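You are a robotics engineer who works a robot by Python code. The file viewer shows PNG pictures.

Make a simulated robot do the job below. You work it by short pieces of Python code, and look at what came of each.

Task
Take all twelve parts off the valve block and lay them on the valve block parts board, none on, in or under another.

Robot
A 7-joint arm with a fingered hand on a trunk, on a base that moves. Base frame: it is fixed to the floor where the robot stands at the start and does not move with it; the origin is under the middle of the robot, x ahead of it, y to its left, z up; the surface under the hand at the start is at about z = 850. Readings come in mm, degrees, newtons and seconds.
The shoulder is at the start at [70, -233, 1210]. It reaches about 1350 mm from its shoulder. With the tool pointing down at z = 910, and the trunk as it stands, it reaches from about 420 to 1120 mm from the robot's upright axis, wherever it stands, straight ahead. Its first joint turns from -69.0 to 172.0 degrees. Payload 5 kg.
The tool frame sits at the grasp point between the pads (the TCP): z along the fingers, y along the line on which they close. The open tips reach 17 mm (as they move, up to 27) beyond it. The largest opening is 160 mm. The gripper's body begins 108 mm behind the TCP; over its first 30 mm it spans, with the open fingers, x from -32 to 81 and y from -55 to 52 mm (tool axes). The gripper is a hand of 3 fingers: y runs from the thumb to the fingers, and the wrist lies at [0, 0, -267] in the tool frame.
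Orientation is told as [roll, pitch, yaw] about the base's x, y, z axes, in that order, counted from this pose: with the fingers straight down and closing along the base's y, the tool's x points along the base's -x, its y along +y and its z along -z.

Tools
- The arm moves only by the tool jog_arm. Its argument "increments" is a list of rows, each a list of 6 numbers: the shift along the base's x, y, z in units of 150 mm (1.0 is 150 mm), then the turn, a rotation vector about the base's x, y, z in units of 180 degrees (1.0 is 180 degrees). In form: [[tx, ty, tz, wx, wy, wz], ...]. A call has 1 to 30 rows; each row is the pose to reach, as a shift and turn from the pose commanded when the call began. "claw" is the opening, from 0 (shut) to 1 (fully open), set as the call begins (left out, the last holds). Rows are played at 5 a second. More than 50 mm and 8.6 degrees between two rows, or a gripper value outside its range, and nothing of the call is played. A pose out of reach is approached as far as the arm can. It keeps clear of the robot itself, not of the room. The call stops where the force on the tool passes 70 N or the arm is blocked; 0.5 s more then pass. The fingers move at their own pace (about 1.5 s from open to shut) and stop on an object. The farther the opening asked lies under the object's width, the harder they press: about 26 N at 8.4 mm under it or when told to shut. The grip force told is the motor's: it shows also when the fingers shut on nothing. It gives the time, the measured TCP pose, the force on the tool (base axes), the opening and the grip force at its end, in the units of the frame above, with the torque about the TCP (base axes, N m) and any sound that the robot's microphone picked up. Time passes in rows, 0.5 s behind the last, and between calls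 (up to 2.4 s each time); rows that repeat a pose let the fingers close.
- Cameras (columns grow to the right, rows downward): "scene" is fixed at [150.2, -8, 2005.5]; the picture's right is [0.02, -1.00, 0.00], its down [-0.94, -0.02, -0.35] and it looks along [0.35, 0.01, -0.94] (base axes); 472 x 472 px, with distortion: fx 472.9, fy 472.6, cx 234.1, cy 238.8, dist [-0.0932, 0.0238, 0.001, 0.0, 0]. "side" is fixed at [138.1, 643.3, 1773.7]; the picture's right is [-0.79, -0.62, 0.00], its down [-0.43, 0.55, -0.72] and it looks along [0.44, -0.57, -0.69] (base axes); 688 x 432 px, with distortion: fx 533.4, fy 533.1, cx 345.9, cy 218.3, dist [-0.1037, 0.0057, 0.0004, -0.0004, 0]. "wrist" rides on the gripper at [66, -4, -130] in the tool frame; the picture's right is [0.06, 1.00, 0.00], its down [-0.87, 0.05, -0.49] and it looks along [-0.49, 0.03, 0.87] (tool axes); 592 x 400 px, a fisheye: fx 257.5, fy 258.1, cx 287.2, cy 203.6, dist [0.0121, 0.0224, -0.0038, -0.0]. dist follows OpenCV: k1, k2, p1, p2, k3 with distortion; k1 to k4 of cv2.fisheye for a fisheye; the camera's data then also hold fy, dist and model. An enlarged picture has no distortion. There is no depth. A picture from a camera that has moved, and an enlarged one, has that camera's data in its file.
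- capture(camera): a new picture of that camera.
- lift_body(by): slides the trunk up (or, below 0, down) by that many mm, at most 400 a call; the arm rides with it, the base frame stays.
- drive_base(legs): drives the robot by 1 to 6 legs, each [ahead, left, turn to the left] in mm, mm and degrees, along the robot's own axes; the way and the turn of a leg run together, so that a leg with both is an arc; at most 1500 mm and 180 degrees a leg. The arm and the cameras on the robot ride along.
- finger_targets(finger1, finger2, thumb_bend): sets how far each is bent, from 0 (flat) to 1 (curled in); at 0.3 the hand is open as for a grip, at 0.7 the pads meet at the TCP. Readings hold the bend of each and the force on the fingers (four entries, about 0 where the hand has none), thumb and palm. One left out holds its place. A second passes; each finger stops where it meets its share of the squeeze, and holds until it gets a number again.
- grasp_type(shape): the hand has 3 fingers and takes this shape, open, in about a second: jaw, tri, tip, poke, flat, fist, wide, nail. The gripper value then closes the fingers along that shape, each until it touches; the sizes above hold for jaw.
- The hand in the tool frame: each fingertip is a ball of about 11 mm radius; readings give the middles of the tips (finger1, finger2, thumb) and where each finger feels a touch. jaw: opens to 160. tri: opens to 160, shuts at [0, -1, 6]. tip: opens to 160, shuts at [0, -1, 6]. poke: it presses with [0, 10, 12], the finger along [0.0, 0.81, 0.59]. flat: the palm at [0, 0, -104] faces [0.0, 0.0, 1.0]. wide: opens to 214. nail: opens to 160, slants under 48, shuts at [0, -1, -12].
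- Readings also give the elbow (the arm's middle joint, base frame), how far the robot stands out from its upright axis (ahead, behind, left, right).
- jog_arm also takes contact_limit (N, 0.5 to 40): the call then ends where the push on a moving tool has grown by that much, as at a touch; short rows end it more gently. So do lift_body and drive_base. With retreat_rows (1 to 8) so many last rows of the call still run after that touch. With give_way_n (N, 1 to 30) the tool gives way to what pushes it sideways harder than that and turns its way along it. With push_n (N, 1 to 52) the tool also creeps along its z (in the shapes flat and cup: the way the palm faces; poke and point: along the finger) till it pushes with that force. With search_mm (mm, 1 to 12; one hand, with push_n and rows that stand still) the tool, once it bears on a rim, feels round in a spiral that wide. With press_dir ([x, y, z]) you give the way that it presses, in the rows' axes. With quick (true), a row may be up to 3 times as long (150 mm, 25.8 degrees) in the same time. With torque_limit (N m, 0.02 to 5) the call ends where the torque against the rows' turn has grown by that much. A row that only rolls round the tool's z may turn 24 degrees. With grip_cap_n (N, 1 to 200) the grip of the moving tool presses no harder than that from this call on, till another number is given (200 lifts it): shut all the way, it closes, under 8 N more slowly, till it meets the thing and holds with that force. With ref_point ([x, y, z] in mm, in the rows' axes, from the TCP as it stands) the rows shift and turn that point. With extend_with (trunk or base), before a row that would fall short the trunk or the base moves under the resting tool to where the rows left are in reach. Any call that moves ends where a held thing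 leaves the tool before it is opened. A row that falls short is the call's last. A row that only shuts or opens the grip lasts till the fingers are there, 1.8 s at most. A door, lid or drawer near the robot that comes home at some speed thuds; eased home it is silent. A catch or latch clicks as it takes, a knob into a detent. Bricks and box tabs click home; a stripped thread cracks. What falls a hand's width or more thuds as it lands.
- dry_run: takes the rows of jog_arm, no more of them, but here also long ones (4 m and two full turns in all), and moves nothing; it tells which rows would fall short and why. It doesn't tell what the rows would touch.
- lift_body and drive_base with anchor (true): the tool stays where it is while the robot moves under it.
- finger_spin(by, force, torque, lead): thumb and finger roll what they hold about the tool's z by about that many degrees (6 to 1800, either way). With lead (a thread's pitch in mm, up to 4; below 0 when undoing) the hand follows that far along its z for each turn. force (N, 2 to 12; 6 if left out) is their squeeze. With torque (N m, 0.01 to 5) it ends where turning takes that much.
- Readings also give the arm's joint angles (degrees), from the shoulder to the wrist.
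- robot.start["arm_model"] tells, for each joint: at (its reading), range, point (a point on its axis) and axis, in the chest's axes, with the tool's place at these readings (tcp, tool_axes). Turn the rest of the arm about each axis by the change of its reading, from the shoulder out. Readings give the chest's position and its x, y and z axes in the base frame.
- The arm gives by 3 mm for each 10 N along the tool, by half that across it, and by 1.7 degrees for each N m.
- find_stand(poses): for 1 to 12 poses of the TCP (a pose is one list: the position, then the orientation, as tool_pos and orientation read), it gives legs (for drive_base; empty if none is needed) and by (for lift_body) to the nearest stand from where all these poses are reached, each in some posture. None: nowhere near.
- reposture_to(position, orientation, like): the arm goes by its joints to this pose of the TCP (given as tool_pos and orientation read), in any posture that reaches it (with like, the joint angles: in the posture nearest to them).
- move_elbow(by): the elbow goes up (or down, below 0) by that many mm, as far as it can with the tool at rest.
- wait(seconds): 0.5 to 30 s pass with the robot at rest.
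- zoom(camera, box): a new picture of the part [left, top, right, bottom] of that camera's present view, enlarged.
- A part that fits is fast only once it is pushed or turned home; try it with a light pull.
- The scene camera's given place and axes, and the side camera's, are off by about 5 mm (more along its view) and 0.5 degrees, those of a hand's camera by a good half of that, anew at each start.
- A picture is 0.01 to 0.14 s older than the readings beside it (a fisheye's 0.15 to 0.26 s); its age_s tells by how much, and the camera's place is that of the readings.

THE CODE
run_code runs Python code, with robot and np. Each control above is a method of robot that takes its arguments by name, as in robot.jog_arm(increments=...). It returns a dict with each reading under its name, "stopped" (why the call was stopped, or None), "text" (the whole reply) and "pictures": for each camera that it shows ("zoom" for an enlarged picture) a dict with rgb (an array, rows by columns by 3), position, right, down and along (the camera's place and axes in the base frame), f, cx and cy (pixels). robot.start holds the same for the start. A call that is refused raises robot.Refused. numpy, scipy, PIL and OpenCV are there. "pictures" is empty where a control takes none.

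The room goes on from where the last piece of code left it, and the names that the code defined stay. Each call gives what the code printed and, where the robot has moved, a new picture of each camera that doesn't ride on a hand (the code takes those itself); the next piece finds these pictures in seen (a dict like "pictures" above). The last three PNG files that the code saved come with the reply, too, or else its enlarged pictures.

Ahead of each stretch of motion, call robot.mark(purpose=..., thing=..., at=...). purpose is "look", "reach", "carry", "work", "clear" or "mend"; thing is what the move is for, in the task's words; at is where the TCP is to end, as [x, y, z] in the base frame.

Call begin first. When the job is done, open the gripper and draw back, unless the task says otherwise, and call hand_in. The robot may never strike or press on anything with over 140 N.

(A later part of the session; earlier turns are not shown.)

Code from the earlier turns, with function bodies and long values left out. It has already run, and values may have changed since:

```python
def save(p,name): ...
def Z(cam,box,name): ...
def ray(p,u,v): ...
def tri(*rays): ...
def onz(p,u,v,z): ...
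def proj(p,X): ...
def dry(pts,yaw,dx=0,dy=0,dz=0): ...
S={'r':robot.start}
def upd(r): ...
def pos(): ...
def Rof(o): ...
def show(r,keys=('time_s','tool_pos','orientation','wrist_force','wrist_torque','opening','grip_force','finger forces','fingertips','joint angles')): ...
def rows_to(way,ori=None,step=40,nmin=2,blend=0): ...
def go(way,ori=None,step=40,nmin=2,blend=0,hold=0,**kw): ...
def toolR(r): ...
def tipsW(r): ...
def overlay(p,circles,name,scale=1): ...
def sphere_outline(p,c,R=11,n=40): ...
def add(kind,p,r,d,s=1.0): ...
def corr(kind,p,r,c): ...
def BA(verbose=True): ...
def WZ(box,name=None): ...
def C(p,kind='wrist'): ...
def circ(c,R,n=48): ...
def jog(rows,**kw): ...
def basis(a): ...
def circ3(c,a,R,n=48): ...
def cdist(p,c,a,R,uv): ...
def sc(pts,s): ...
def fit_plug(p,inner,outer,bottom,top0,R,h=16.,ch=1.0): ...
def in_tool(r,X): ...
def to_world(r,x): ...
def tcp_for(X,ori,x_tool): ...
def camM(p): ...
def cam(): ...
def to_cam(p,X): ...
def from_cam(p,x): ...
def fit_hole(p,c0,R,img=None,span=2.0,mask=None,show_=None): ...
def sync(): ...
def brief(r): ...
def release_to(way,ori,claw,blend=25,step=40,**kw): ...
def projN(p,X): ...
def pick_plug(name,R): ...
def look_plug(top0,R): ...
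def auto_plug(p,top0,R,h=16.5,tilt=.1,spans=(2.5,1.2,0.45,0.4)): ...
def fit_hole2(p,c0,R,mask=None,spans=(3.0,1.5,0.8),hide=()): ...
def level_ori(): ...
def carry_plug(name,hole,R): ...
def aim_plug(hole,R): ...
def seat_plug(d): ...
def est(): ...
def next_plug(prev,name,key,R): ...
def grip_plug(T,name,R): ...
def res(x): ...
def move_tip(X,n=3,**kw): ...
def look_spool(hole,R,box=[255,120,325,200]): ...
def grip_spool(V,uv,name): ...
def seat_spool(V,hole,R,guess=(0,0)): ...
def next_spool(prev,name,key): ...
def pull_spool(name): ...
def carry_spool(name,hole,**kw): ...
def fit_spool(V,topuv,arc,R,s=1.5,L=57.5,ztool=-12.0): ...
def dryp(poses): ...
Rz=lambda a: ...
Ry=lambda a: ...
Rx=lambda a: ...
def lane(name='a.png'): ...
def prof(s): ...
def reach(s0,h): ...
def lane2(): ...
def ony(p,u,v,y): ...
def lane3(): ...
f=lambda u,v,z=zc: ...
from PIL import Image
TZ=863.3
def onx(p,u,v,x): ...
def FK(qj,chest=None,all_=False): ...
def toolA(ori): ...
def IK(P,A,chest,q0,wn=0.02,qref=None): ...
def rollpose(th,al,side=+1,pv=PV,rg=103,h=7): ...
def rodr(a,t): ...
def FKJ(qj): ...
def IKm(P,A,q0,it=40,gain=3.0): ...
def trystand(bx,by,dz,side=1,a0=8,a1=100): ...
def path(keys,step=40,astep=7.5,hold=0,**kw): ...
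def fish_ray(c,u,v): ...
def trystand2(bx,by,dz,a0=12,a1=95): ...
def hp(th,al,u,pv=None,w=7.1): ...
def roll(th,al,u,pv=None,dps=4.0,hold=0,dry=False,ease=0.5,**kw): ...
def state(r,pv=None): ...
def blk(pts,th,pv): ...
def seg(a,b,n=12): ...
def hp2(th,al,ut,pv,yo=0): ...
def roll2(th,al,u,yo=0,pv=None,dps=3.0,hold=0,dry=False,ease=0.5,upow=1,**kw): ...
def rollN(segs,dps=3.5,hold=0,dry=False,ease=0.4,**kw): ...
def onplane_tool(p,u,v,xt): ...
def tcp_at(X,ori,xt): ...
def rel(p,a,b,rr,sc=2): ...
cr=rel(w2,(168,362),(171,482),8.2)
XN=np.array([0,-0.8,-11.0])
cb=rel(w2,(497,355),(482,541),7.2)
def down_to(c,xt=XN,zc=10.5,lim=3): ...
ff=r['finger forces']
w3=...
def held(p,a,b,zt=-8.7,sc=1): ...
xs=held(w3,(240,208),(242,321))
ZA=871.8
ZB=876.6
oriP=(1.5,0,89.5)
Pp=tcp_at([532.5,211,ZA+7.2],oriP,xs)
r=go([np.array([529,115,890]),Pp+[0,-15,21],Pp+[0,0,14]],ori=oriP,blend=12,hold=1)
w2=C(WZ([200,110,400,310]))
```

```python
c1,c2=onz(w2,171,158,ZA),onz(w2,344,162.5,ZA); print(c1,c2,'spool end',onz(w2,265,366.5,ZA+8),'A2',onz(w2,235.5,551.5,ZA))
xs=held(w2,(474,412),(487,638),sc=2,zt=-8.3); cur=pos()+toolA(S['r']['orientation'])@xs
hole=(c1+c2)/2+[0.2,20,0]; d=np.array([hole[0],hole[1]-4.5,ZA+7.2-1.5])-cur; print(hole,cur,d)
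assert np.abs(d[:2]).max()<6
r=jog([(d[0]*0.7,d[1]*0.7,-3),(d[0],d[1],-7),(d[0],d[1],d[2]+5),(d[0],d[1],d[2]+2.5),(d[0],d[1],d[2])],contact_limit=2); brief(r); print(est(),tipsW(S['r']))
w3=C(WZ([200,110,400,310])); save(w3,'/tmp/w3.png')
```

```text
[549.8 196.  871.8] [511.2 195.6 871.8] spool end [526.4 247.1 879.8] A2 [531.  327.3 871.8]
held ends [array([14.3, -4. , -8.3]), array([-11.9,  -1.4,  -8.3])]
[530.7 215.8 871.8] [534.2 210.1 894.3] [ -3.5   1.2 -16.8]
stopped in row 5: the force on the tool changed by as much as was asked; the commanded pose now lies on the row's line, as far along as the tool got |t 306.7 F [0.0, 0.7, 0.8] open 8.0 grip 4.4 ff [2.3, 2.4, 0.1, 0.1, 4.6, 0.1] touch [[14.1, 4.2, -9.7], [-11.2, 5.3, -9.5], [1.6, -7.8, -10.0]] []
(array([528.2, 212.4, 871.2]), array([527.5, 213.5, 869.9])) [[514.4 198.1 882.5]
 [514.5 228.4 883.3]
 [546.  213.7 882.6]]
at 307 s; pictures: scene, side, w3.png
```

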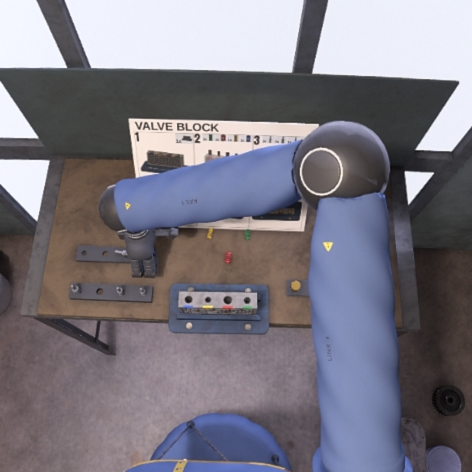

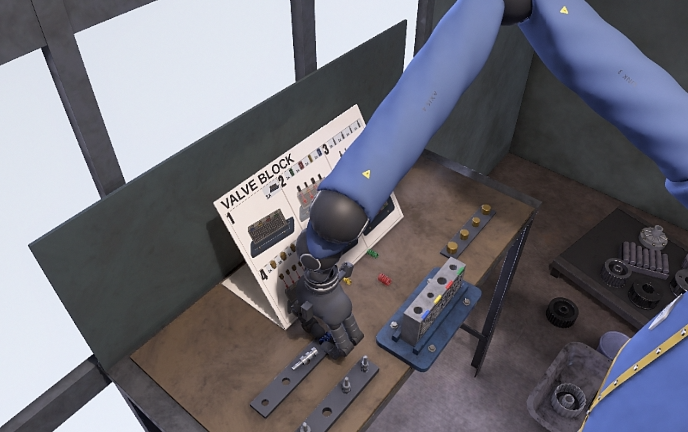

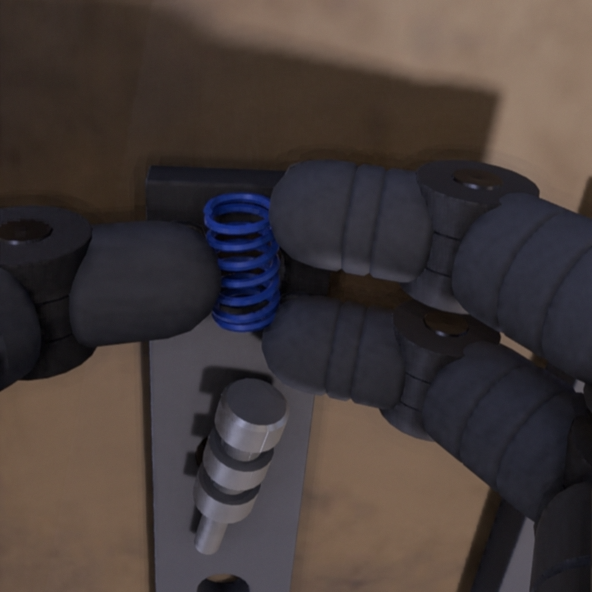

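```python
robot.mark(purpose='clear',thing='blue spring',at=[528,213,895])
r=jog([(0,0,0.3)],claw=0.165); brief(r); sync()
w3=C(WZ([200,110,400,310])); save(w3,'/tmp/w3.png')
oriN=(1.2,0,-3); Pg=tcp_at([cr[0],cr[1],TZ+10.5],oriN,XN); print(Pg)
robot.mark(purpose='reach',thing='red spring',at=[float(v) for v in Pg])
o0=S['r']['orientation']
keys=[(pos()+[0,0,12],o0),(pos()+[0,-3,27],o0),(Pg+[0,25,32],(1.2,0,4)),(Pg+[0,0,22],oriN)]
r=path(keys,step=30,hold=1); brief(r); print(est(),r['fingertips'])
w2=C(WZ([200,110,400,310])); Image.fromarray(w2['rgb']).resize((1184,1184),Image.LANCZOS).save('/tmp/w2.png')
p3=C(Z('side',[280,310,350,380],'/tmp/p.png'),'side')
```

```text
None |t 308.0 F [0.2, -0.2, 0.9] open 27.1 grip 0.0 ff [0.0, 0.0, 0.0, 0.1, 0.5, 0.0] touch [None, None, [5.6, -21.3, -1.3]] []
[529.7  14.9 862.8]
None |t 311.6 F [1.4, 0.9, -0.1] open 26.5 grip 0.1 ff [0.1, 0.0, 0.0, 0.0, 0.0, 0.1] touch None []
(array([530. ,  14.2, 883.9]), array([530.1,  16.4, 886.2])) [[14.5, 24.8, -10.4], [-14.4, 24.4, -11.2], [0.6, -25.3, -13.2]]
at 312 s; pictures: scene, side, w3.png, w2.png, p.png
```

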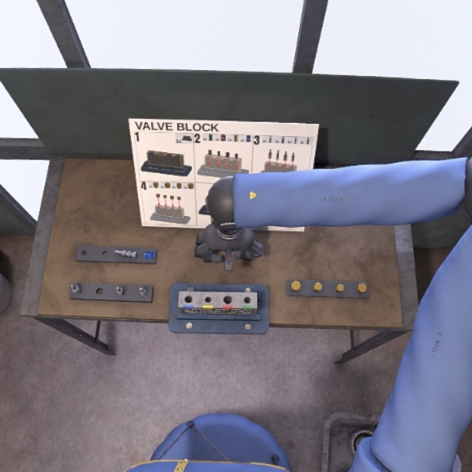

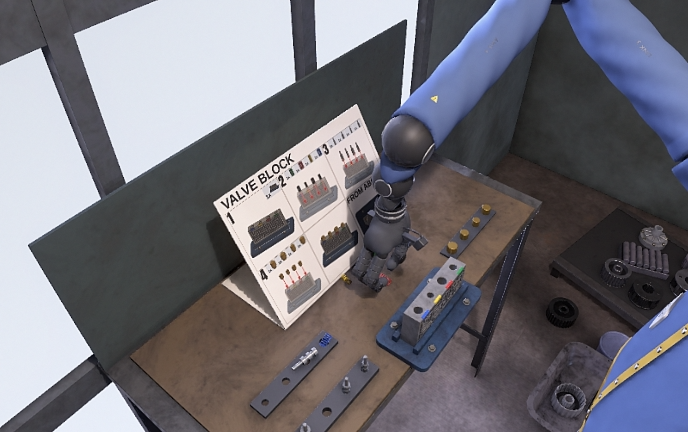

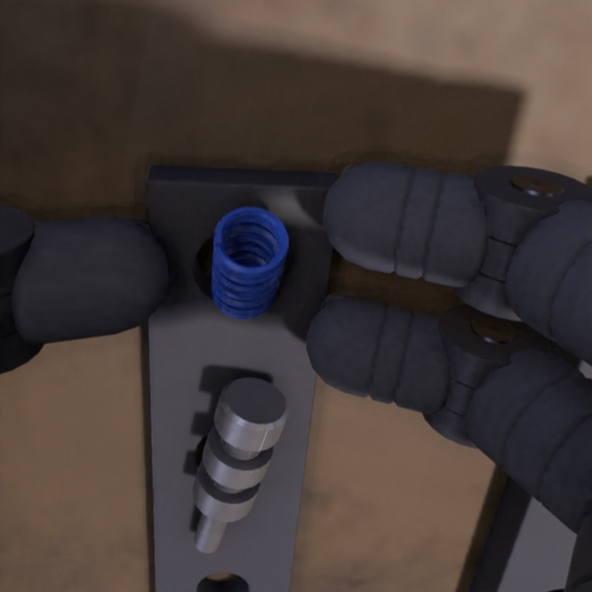

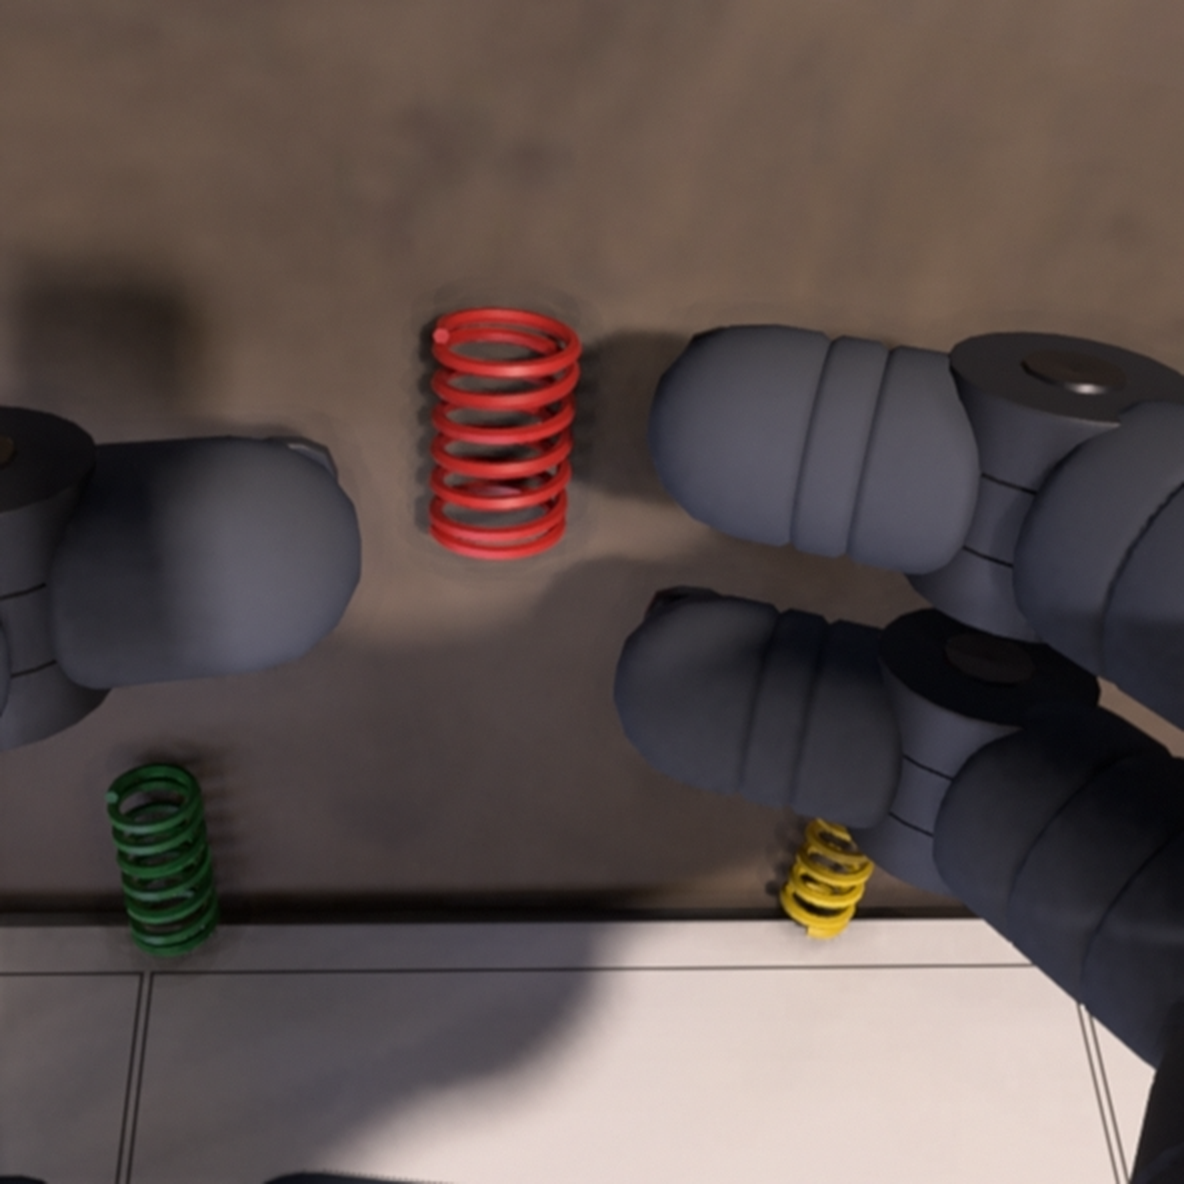

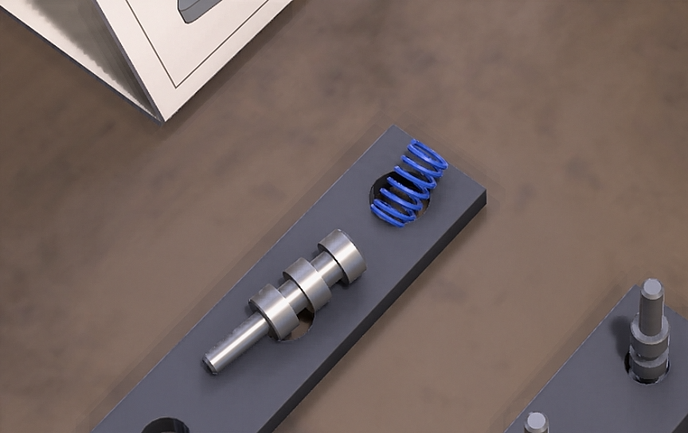

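```python
cr=rel(w2,(506,342),(497,527),8.2); cg=rel(w2,(155,796),(175,922),6.2)
XN=np.array([-0.3,-1.0,-11.0])
r=down_to(cr,xt=XN)
r=jog([(0,0,0)]*4,claw=0.0,grip_cap_n=5,push_n=3); brief(r); print(r['fingertips'],est())
w2=C(WZ([200,110,400,310])); save(w2,'/tmp/w2.png')
ff=r['finger forces']
if ff[4]>1.5 and r['opening']>6:
    robot.mark(purpose='carry',thing='red spring',at=[431,322,876])
    r=jog([(0,0,3),(0,0,9),(0,0,16)]); brief(r); print(r['fingertips'],est())
    w3=C(WZ([200,110,400,310])); save(w3,'/tmp/w3.png')
```

```text
ends [517.1  16.6 871.5] [540.8  15.7 871.5] len 23.7 ang -2.0
ends [583.7 -30.7 869.5] [607.  -30.5 869.5] len 23.4 ang 0.6
move [ -1.5   1.  -25.8]
stopped in row 6: the force on the tool changed by as much as was asked; the commanded pose now lies on the row's line, as far along as the tool got |t 313.6 F [0.1, -0.3, 1.2] open 26.3 grip 0.0 ff [0.1, 0.2, 0.0, 0.1, 0.9, 0.1] touch [None, None, [-0.4, -26.0, -0.8]] []
(array([529.5,  14.9, 860.8]), array([528.5,  15.6, 863.5])) [[515.3  40.8 874.6]
 [544.6  37.8 876.1]
 [526.8  -9.9 876.2]]
None |t 316.1 F [0.3, -0.4, 4.1] open 11.4 grip 4.4 ff [2.6, 3.3, 0.0, 0.0, 6.6, 0.0] touch [[11.8, 8.5, -9.7], [-12.4, 8.0, -8.4], [0.2, -13.5, -9.0]] []
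[[14.8, 14.3, -10.4], [-15.8, 13.7, -12.0], [0.4, -20.5, -13.7]] (array([529.4,  14.8, 860.3]), array([528.4,  15.5, 863. ]))
None |t 317.1 F [0.1, 0.7, -0.9] open 10.9 grip 5.2 ff [2.2, 2.3, 0.1, 0.0, 4.3, 0.0] touch [[11.7, 7.3, -10.3], [-13.0, 6.6, -11.2], [-0.1, -10.3, -11.5]] []
[[14.8, 14.3, -10.4], [-15.8, 13.7, -12.0], [0.3, -20.2, -13.7]] (array([529.4,  14.7, 874.9]), array([529.1,  16.7, 876.3]))
at 317 s; pictures: scene, side, w2.png, w3.png
```

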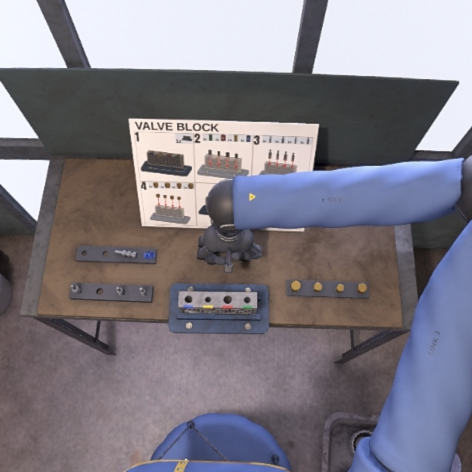

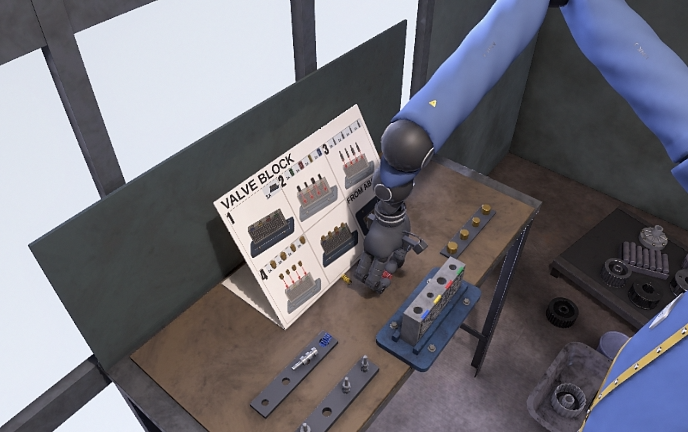

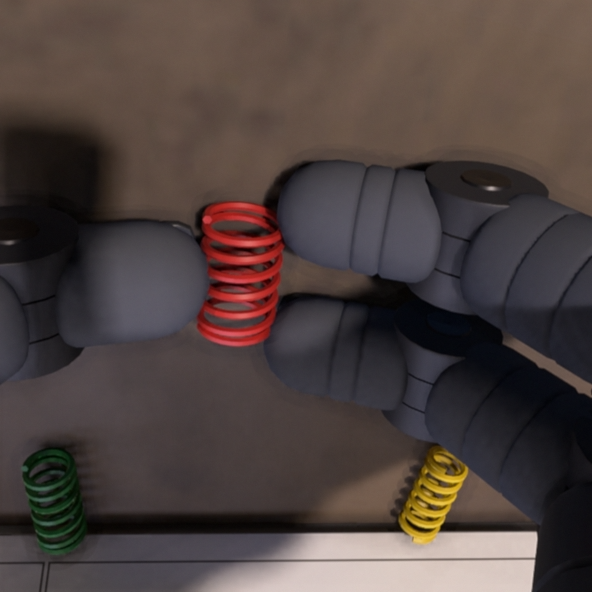

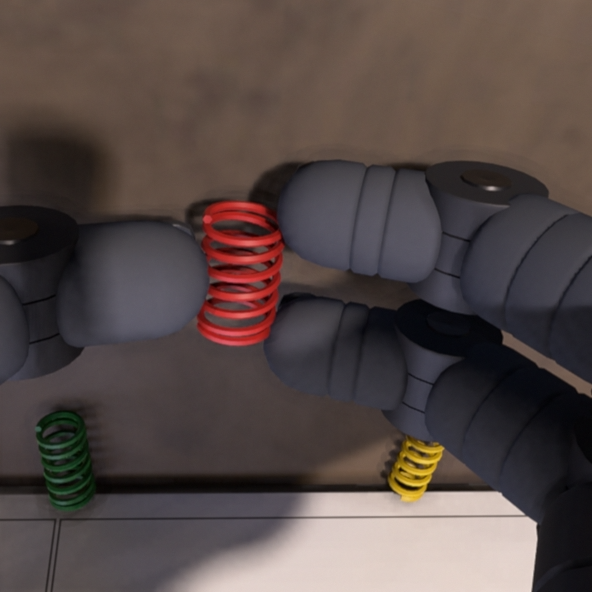

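```python
xs=held(w3,(244,219),(237,331),zt=-10); print(xs)
oriP=(1.2,0,89.5)
Pp=tcp_at([432.5,321.5,ZB+8.2],oriP,xs); print(Pp)
robot.mark(purpose='carry',thing='red spring',at=[float(v) for v in Pp])
keys=[((528,60,905),(1.2,0,12)),((515,200,936),(1.2,0,60)),((455,305,938),oriP),(Pp+[0,0,52],oriP),(Pp+[0,0,15],oriP)]
print(path(keys,step=32,dry=True))
r=path(keys,step=32,hold=1); brief(r); print(est(),r['fingertips'])
w2=C(WZ([200,110,400,310])); Image.fromarray(w2['rgb']).resize((1184,1184),Image.LANCZOS).save('/tmp/w2.png')
```

```text
held ends [array([ 12.4,  -2.5, -10. ]), array([-13.9,  -2.7, -10. ])]
[ -0.8  -2.6 -10. ]
[429.7 320.7 874.9]
(17, 'every row is in reach\nfingertips at the last pose, as now bent (base frame): [[415.0, 305.0, 900.0], [416.0, 335.0, 901.0], [450.0, 320.0, 902.0]]')
None |t 321.1 F [1.1, 0.2, 0.1] open 10.9 grip 4.8 ff [2.1, 2.1, 0.0, 0.0, 4.3, 0.1] touch [[12.4, 7.2, -11.1], [-12.9, 6.0, -10.6], [0.0, -10.2, -11.1]] []
(array([428.8, 318.4, 888.6]), array([427.9, 319.5, 891.7])) [[14.8, 14.3, -10.4], [-15.8, 13.7, -12.0], [0.3, -20.2, -13.7]]
at 321 s; pictures: scene, side, w2.png
```

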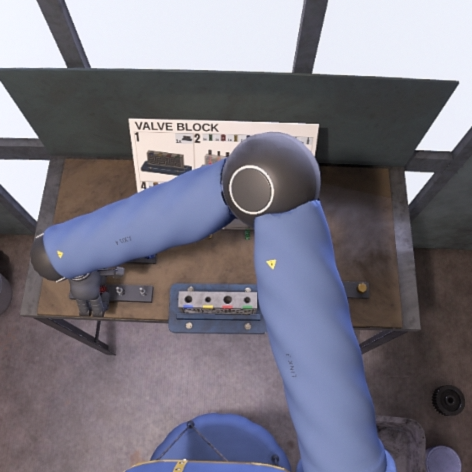

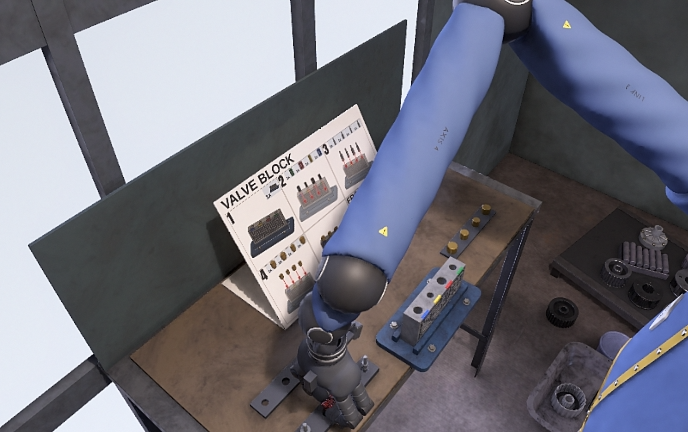

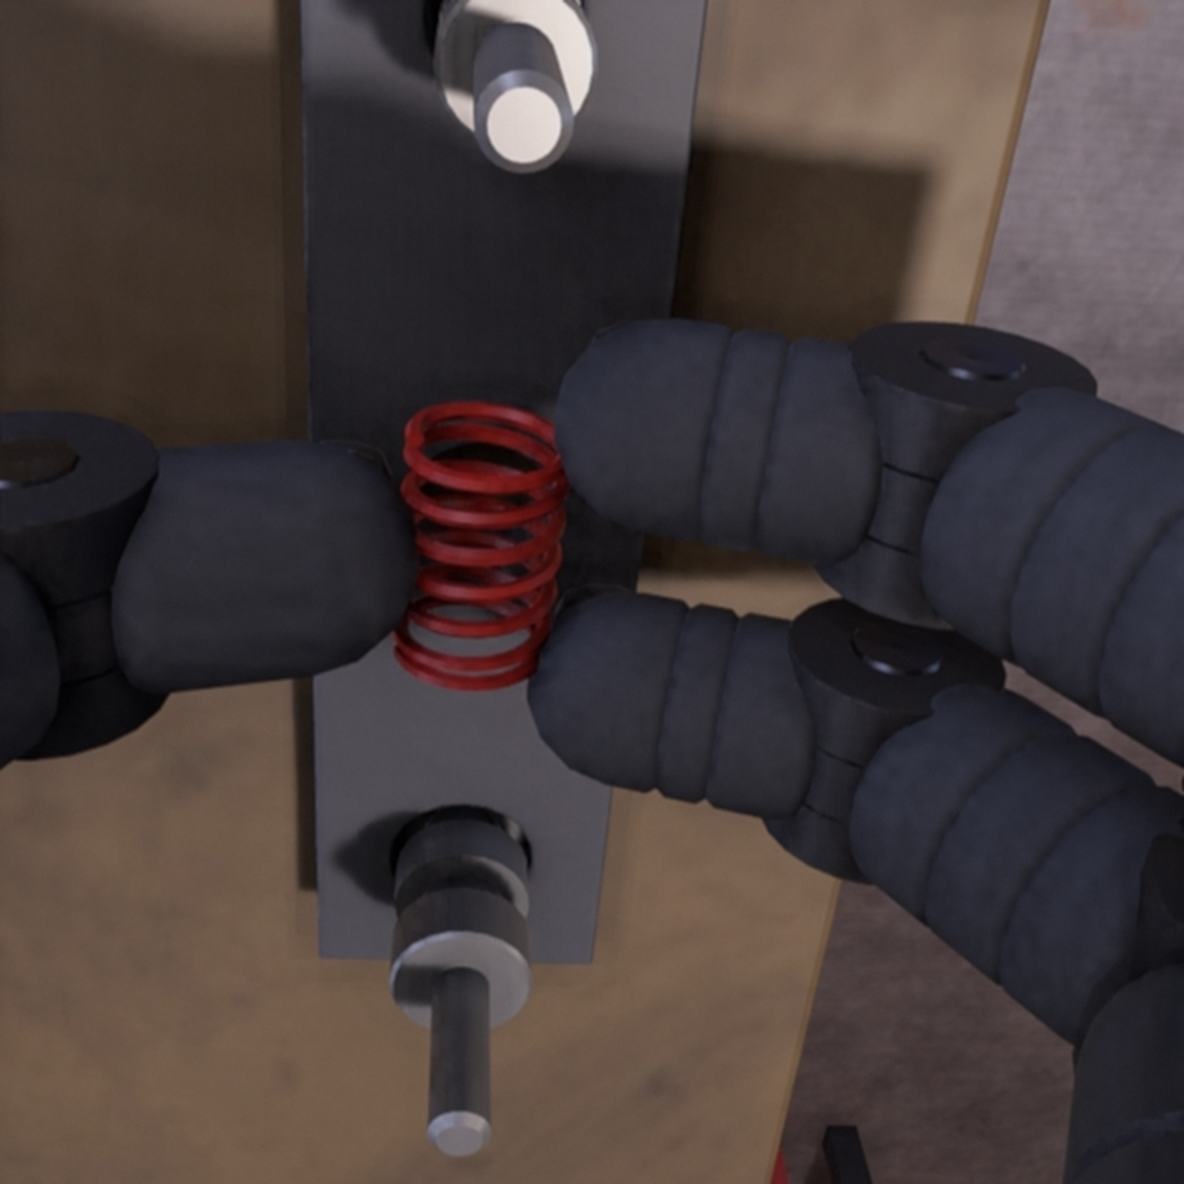

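```python
c1,c2=onz(w2,160,479,ZB),onz(w2,296,481.5,ZB); e1,e2=onz(w2,153.5,150,ZB),onz(w2,336,150,ZB); rim=onz(w2,242.5,221.5,ZB); print(c1,c2,e1,e2,rim)
xs=held(w2,(485,437),(470,660),sc=2,zt=-10); cur=pos()+toolA(S['r']['orientation'])@xs
hole=np.array([(e1[0]+e2[0])/2+0.2,(rim[1]+9+(c1[1]+c2[1])/2-75)/2]); d=np.array([hole[0],hole[1]-6.0,ZB+8.2-2.5])-cur; print(hole,cur,d)
assert np.abs(d[:2]).max()<6
r=jog([(d[0]*0.7,d[1]*0.7,-3),(d[0],d[1],-8),(d[0],d[1],d[2]+6),(d[0],d[1],d[2]+3),(d[0],d[1],d[2])],contact_limit=2); brief(r); print(est(),tipsW(S['r']))
w3=C(WZ([200,110,400,310])); save(w3,'/tmp/w3.png')
```

```text
[451.1 404.6 876.6] [410.7 404.6 876.6] [450.5 302.8 876.6] [410.  301.1 876.6] [430.1 319.5 876.6]
held ends [array([ 12.5,  -2.8, -10. ]), array([-13.7,  -3.1, -10. ])]
[430.4 329. ] [431.  320.  901.6] [ -0.6   3.  -19.3]
stopped in row 5: the force on the tool changed by as much as was asked; the commanded pose now lies on the row's line, as far along as the tool got |t 322.7 F [0.2, 0.0, 1.7] open 11.0 grip 5.2 ff [2.7, 2.3, 0.1, 0.0, 5.1, 0.0] touch [[11.9, 8.0, -9.8], [-13.7, 5.3, -11.2], [-0.6, -10.9, -11.0]] []
(array([427.3, 323.7, 874.9]), array([426.6, 322.6, 875.4])) [[412.  308.2 886.8]
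 [413.3 338.5 887.7]
 [447.1 322.  888.7]]
at 323 s; pictures: scene, side, w3.png
```

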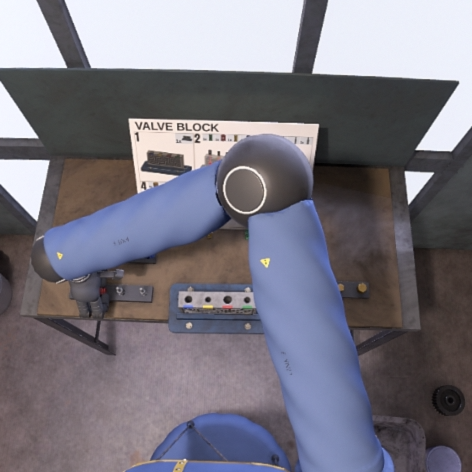

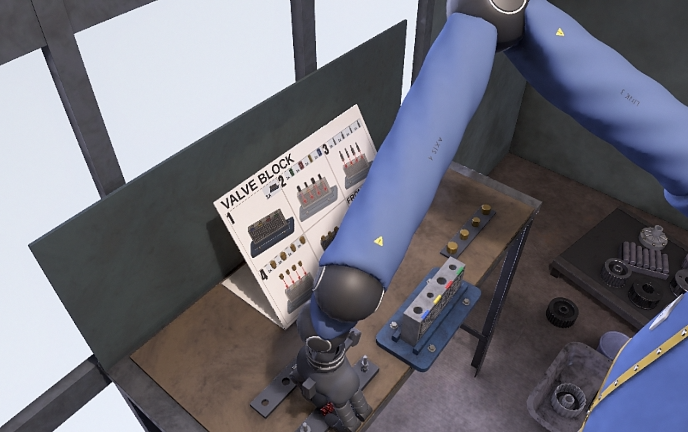

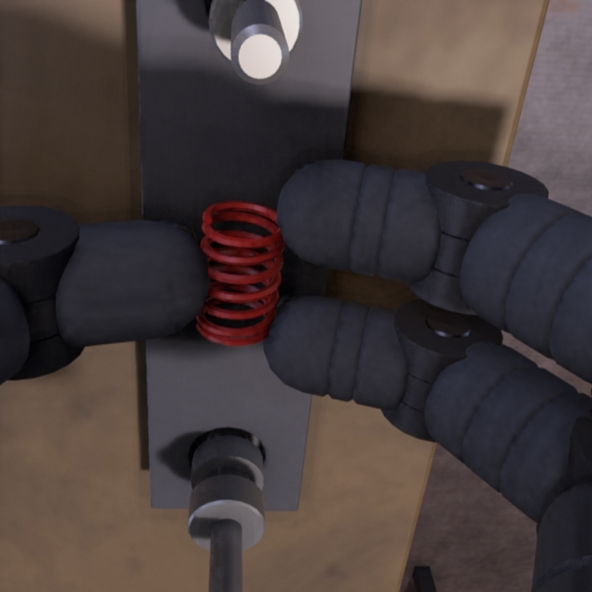

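```python
def tool_pt(p,u,v,xt,Pt,At):
    o,d=ray(p,u,v); o=At.T@(o-Pt); d=At.T@d; return o+d*(xt-o[0])/d[0]
Pt,At=pos(),toolA(S['r']['orientation'])
for n,u,xs_ in (('thumb cap',(15,231),(11,12,13)),('f1 cap',(486,180),(25,26,27)),('f2 cap',(448,324),(-5,-4,-3)),('f1 disc in',(426,174),(26,)),('f1 disc out',(549,196),(26,)),('thumb disc in',(79,228),(12,))):
    print(n,[tool_pt(w3,u[0],u[1],x,Pt,At) for x in xs_])
robot.mark(purpose='clear',thing='red spring',at=[427,323,938])
r=jog([(0,0,0.3)],claw=0.15); brief(r); sync()
w3=C(WZ([200,110,400,310])); save(w3,'/tmp/w3.png')
```

```text
thumb cap [array([ 11. , -44.5, -17.5]), array([ 12. , -43.8, -19.5]), array([ 13. , -43.1, -21.4])]
f1 cap [array([ 25. ,  40.6, -15.1]), array([ 26. ,  39.5, -17.8]), array([ 27. ,  38.5, -20.5])]
f2 cap [array([ -5. ,  39.2, -17.1]), array([ -4. ,  38.6, -18.6]), array([ -3. ,  38. , -20.2])]
f1 disc in [array([ 26. ,  29.2, -16.4])]
f1 disc out [array([ 26. ,  48.5, -23.7])]
thumb disc in [array([ 12. , -32.9, -16.9])]
None |t 324.5 F [1.3, 0.5, 2.9] open 25.1 grip 0.1 ff [0.3, 0.1, 0.0, 0.0, 2.8, 0.0] touch [None, None, [4.8, -19.5, -0.9]] []
at 325 s; pictures: scene, side, w3.png
```

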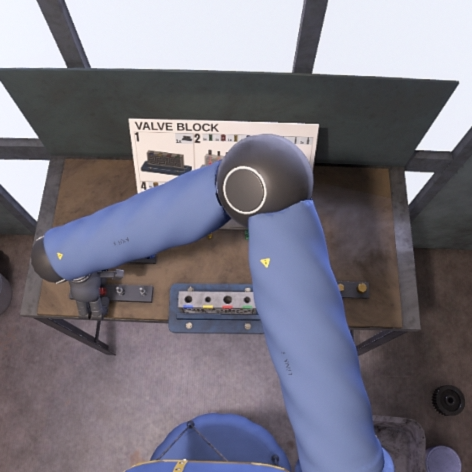

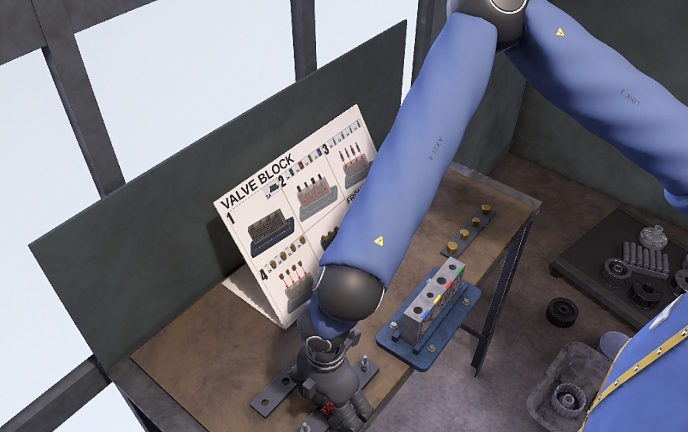

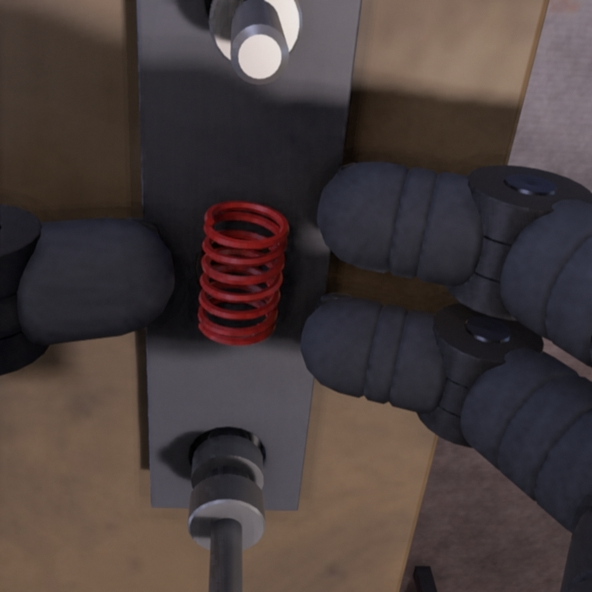

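```python
XD=np.array([-7.3,-1.0,-11.0]); oriD=(1.5,0,14)
Pg=tcp_at([595.5,-31.5,TZ+10.5],oriD,XD); print(Pg)
o0=S['r']['orientation']; P0=pos()
keys=[(P0+[0,0,20],o0),(P0+[0,0,58],o0),((470,285,940),(1.2,0,85)),((545,130,932),(1.2,0,45)),(Pg+[-8,12,42],oriD),(Pg+[0,0,22],oriD)]
print(path(keys,step=38,dry=True))
robot.mark(purpose='reach',thing='green spring',at=[float(v) for v in Pg])
r=path(keys,step=38,hold=1,claw=0.135); brief(r); print(est(),r['fingertips'],tipsW(S['r']))
w2=C(WZ([200,110,400,310])); Image.fromarray(w2['rgb']).resize((1184,1184),Image.LANCZOS).save('/tmp/w2.png')
p3=C(Z('side',[290,350,390,430],'/tmp/p.png'),'side')
```

```text
[588.1 -32.  862.8]
(15, 'every row is in reach\nfingertips at the last pose, as now bent (base frame): [[570.0, -14.0, 896.0], [599.0, -7.0, 895.0], [597.0, -58.0, 896.0]]')
None |t 328.7 F [-0.2, 0.6, 0.0] open 20.7 grip 0.0 ff [0.1, 0.0, 0.1, 0.1, 0.0, 0.0] touch None []
(array([591.7, -29.9, 885.1]), array([590.9, -29.5, 885.7])) [[14.8, 21.2, -10.8], [-14.9, 21.6, -11.5], [0.2, -23.8, -12.7]] [[571.5 -13.  897.3]
 [600.2  -5.3 897.8]
 [596.8 -53.  897.7]]
at 329 s; pictures: scene, side, w2.png, p.png
```

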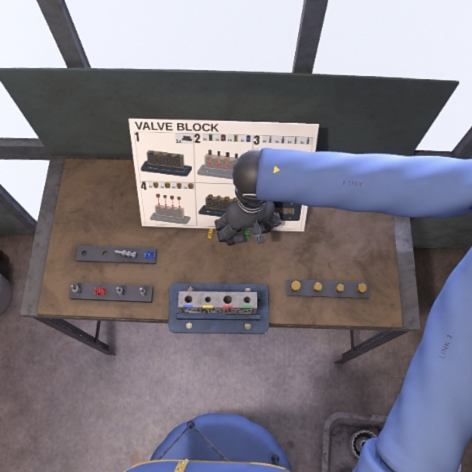

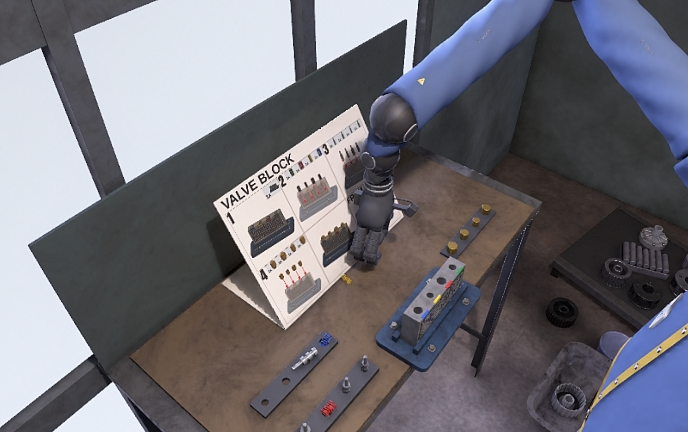

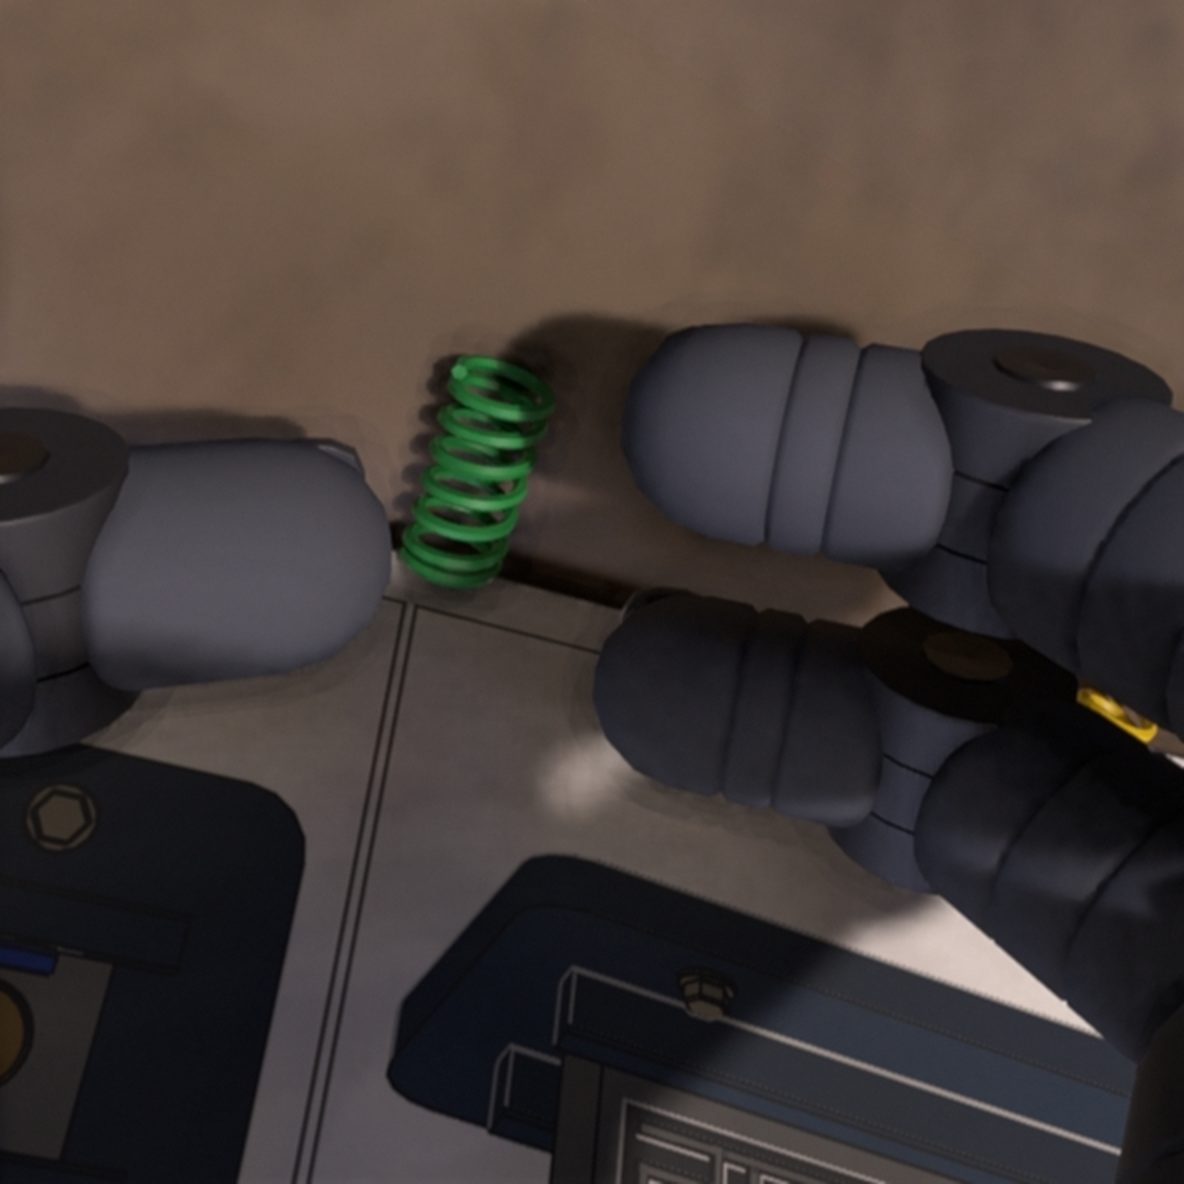

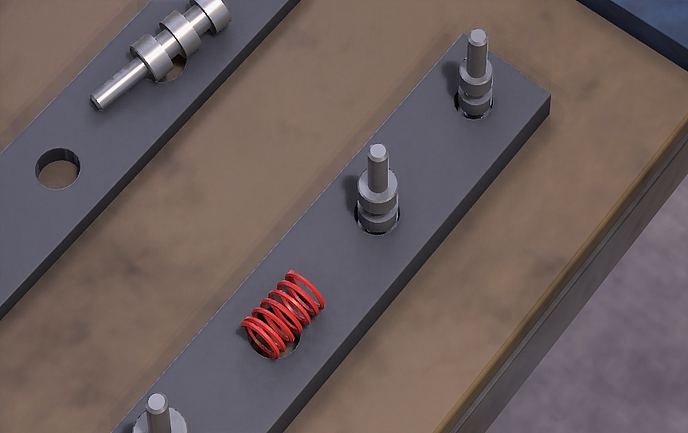

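```python
cg=rel(w2,(501,387),(452,558),6.2); print('sign',onz(w2,252.5,288.5,TZ),onz(w2,310,304.5,TZ))
r=down_to([cg[0]-1.0,cg[1]],xt=XD+[0,-0.3,0])
print(r['wrist_force'])
w2=C(WZ([200,110,400,310])); save(w2,'/tmp/w2.png')
```

```text
ends [584.4 -31.7 869.5] [607.8 -30.6 869.5] len 23.5 ang 2.6
sign [612.  -22.2 863.3] [612.3  -6.1 863.3]
move [ -3.4  -1.9 -25.3]
stopped in row 6: the force on the tool changed by as much as was asked; the commanded pose now lies on the row's line, as far along as the tool got |t 330.7 F [-0.4, 1.2, 1.2] open 21.2 grip 0.0 ff [0.0, 0.0, 0.0, 0.0, 1.5, 0.1] touch [None, None, [0.3, -23.0, -1.8]] []
(array([586.8, -32.8, 860.5]), array([585.6, -31.5, 861.5])) [[566.1 -14.9 873. ]
 [594.9  -8.1 873.7]
 [590.6 -53.8 873.9]]
[-0.4, 1.2, 1.2]
at 331 s; pictures: scene, side, w2.png
```

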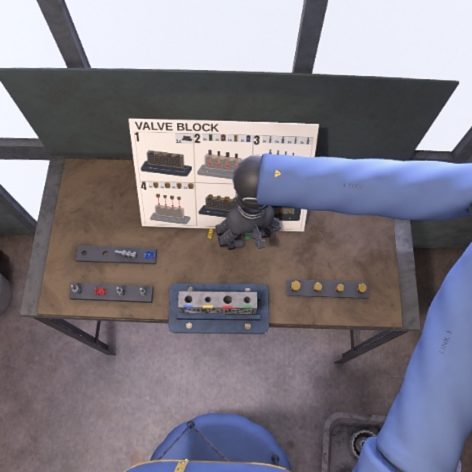

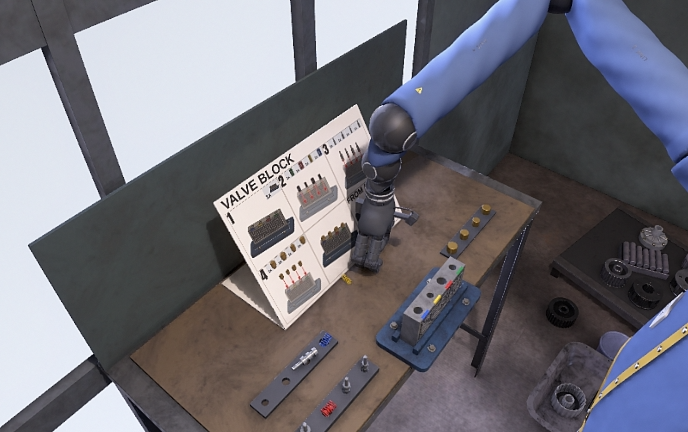

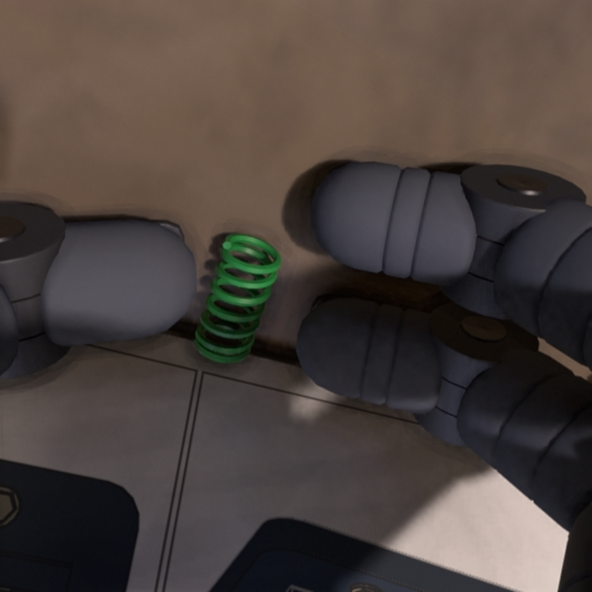

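```python
cg=rel(w2,(251,253),(224,347),6.2,sc=1); print(toolA(S['r']['orientation']).T@(cg-pos()))
r=jog([(0.5,0,0,-0.5,-0.1,0)]+[(1,0,0,-0.7,-0.2,0)]*3,claw=0.0,grip_cap_n=4,push_n=3); brief(r); print(r['fingertips'],est())
w2=C(WZ([200,110,400,310])); save(w2,'/tmp/w2.png')
ff=r['finger forces']
if ff[4]>1.5:
    robot.mark(purpose='carry',thing='green spring',at=[530,330,870])
    r=jog([(-0.5,0,2),(-2,0,5),(-4,0,7)]); brief(r); print(r['fingertips'],est())
    w3=C(WZ([200,110,400,310])); save(w3,'/tmp/w3.png')
```

```text
ends [582.  -33.4 869.5] [605.8 -32.  869.5] len 23.9 ang 3.2
[-7.8 -3.  -8.2]
None |t 332.0 F [-0.5, 0.4, 1.2] open 3.2 grip 4.0 ff [0.1, 2.3, 0.0, 0.0, 1.9, 0.0] touch [None, [-14.8, 6.0, -7.2], [-3.5, -4.8, -10.3]] []
[[15.2, 9.3, -12.2], [-15.1, 12.2, -10.0], [0.1, -14.8, -13.1]] (array([587.7, -32.1, 860.2]), array([587.8, -32. , 861.4]))
None |t 333.1 F [0.5, 0.6, 0.2] open 1.5 grip 2.5 ff [0.0, 2.1, 0.0, 0.1, 2.3, 0.0] touch [None, [-9.9, 2.9, -9.4], [-5.5, -6.1, -10.3]] []
[[15.4, 8.1, -12.5], [-15.1, 11.2, -11.1], [0.1, -14.8, -13.1]] (array([584.1, -32.6, 868.2]), array([581.9, -31.7, 868.9]))
at 333 s; pictures: scene, side, w2.png, w3.png
```

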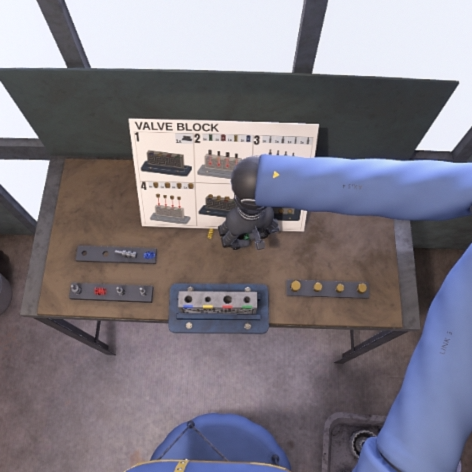

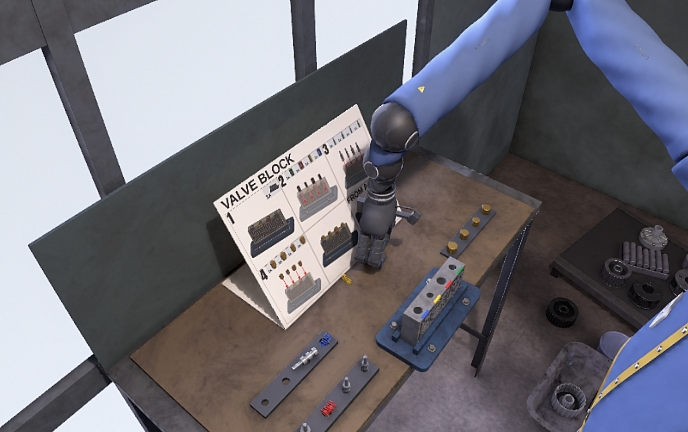

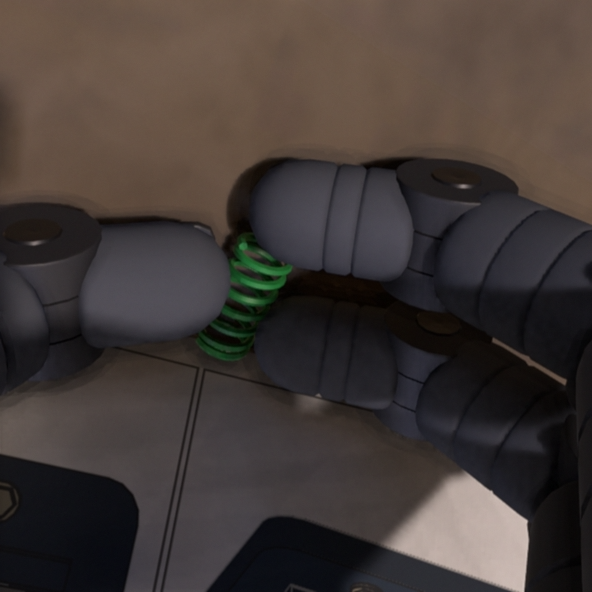

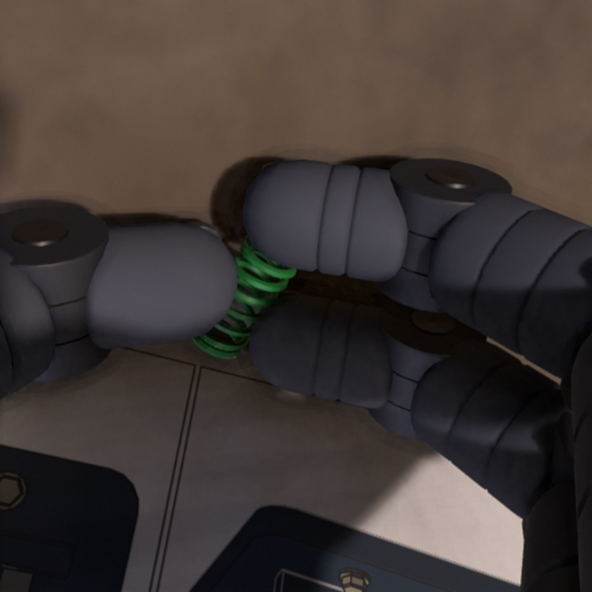

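```python
xs=held(w3,(270,258),(217,345),zt=-8)
keys=[((562,0,870),(1,0,16)),((535,110,872),(1,0,60))]
r=path(keys,step=35); brief(r); print(est(),r['fingertips'])
w3=C(WZ([200,110,400,310])); save(w3,'/tmp/w3.png')
```

```text
held ends [array([ 3. ,  3.2, -8. ]), array([-19.2,  -6.8,  -8. ])]
None |t 335.1 F [0.6, -0.1, 0.3] open 1.4 grip 3.5 ff [0.2, 2.5, 0.0, 0.0, 2.6, 0.1] touch [None, [-11.5, 3.4, -8.4], [-4.8, -5.4, -10.5]] []
(array([537.3, 109.2, 871.3]), array([536.1, 108.5, 872. ])) [[15.4, 8.1, -12.5], [-15.1, 11.2, -11.1], [0.1, -13.7, -12.3]]
at 335 s; pictures: scene, side, w3.png
```

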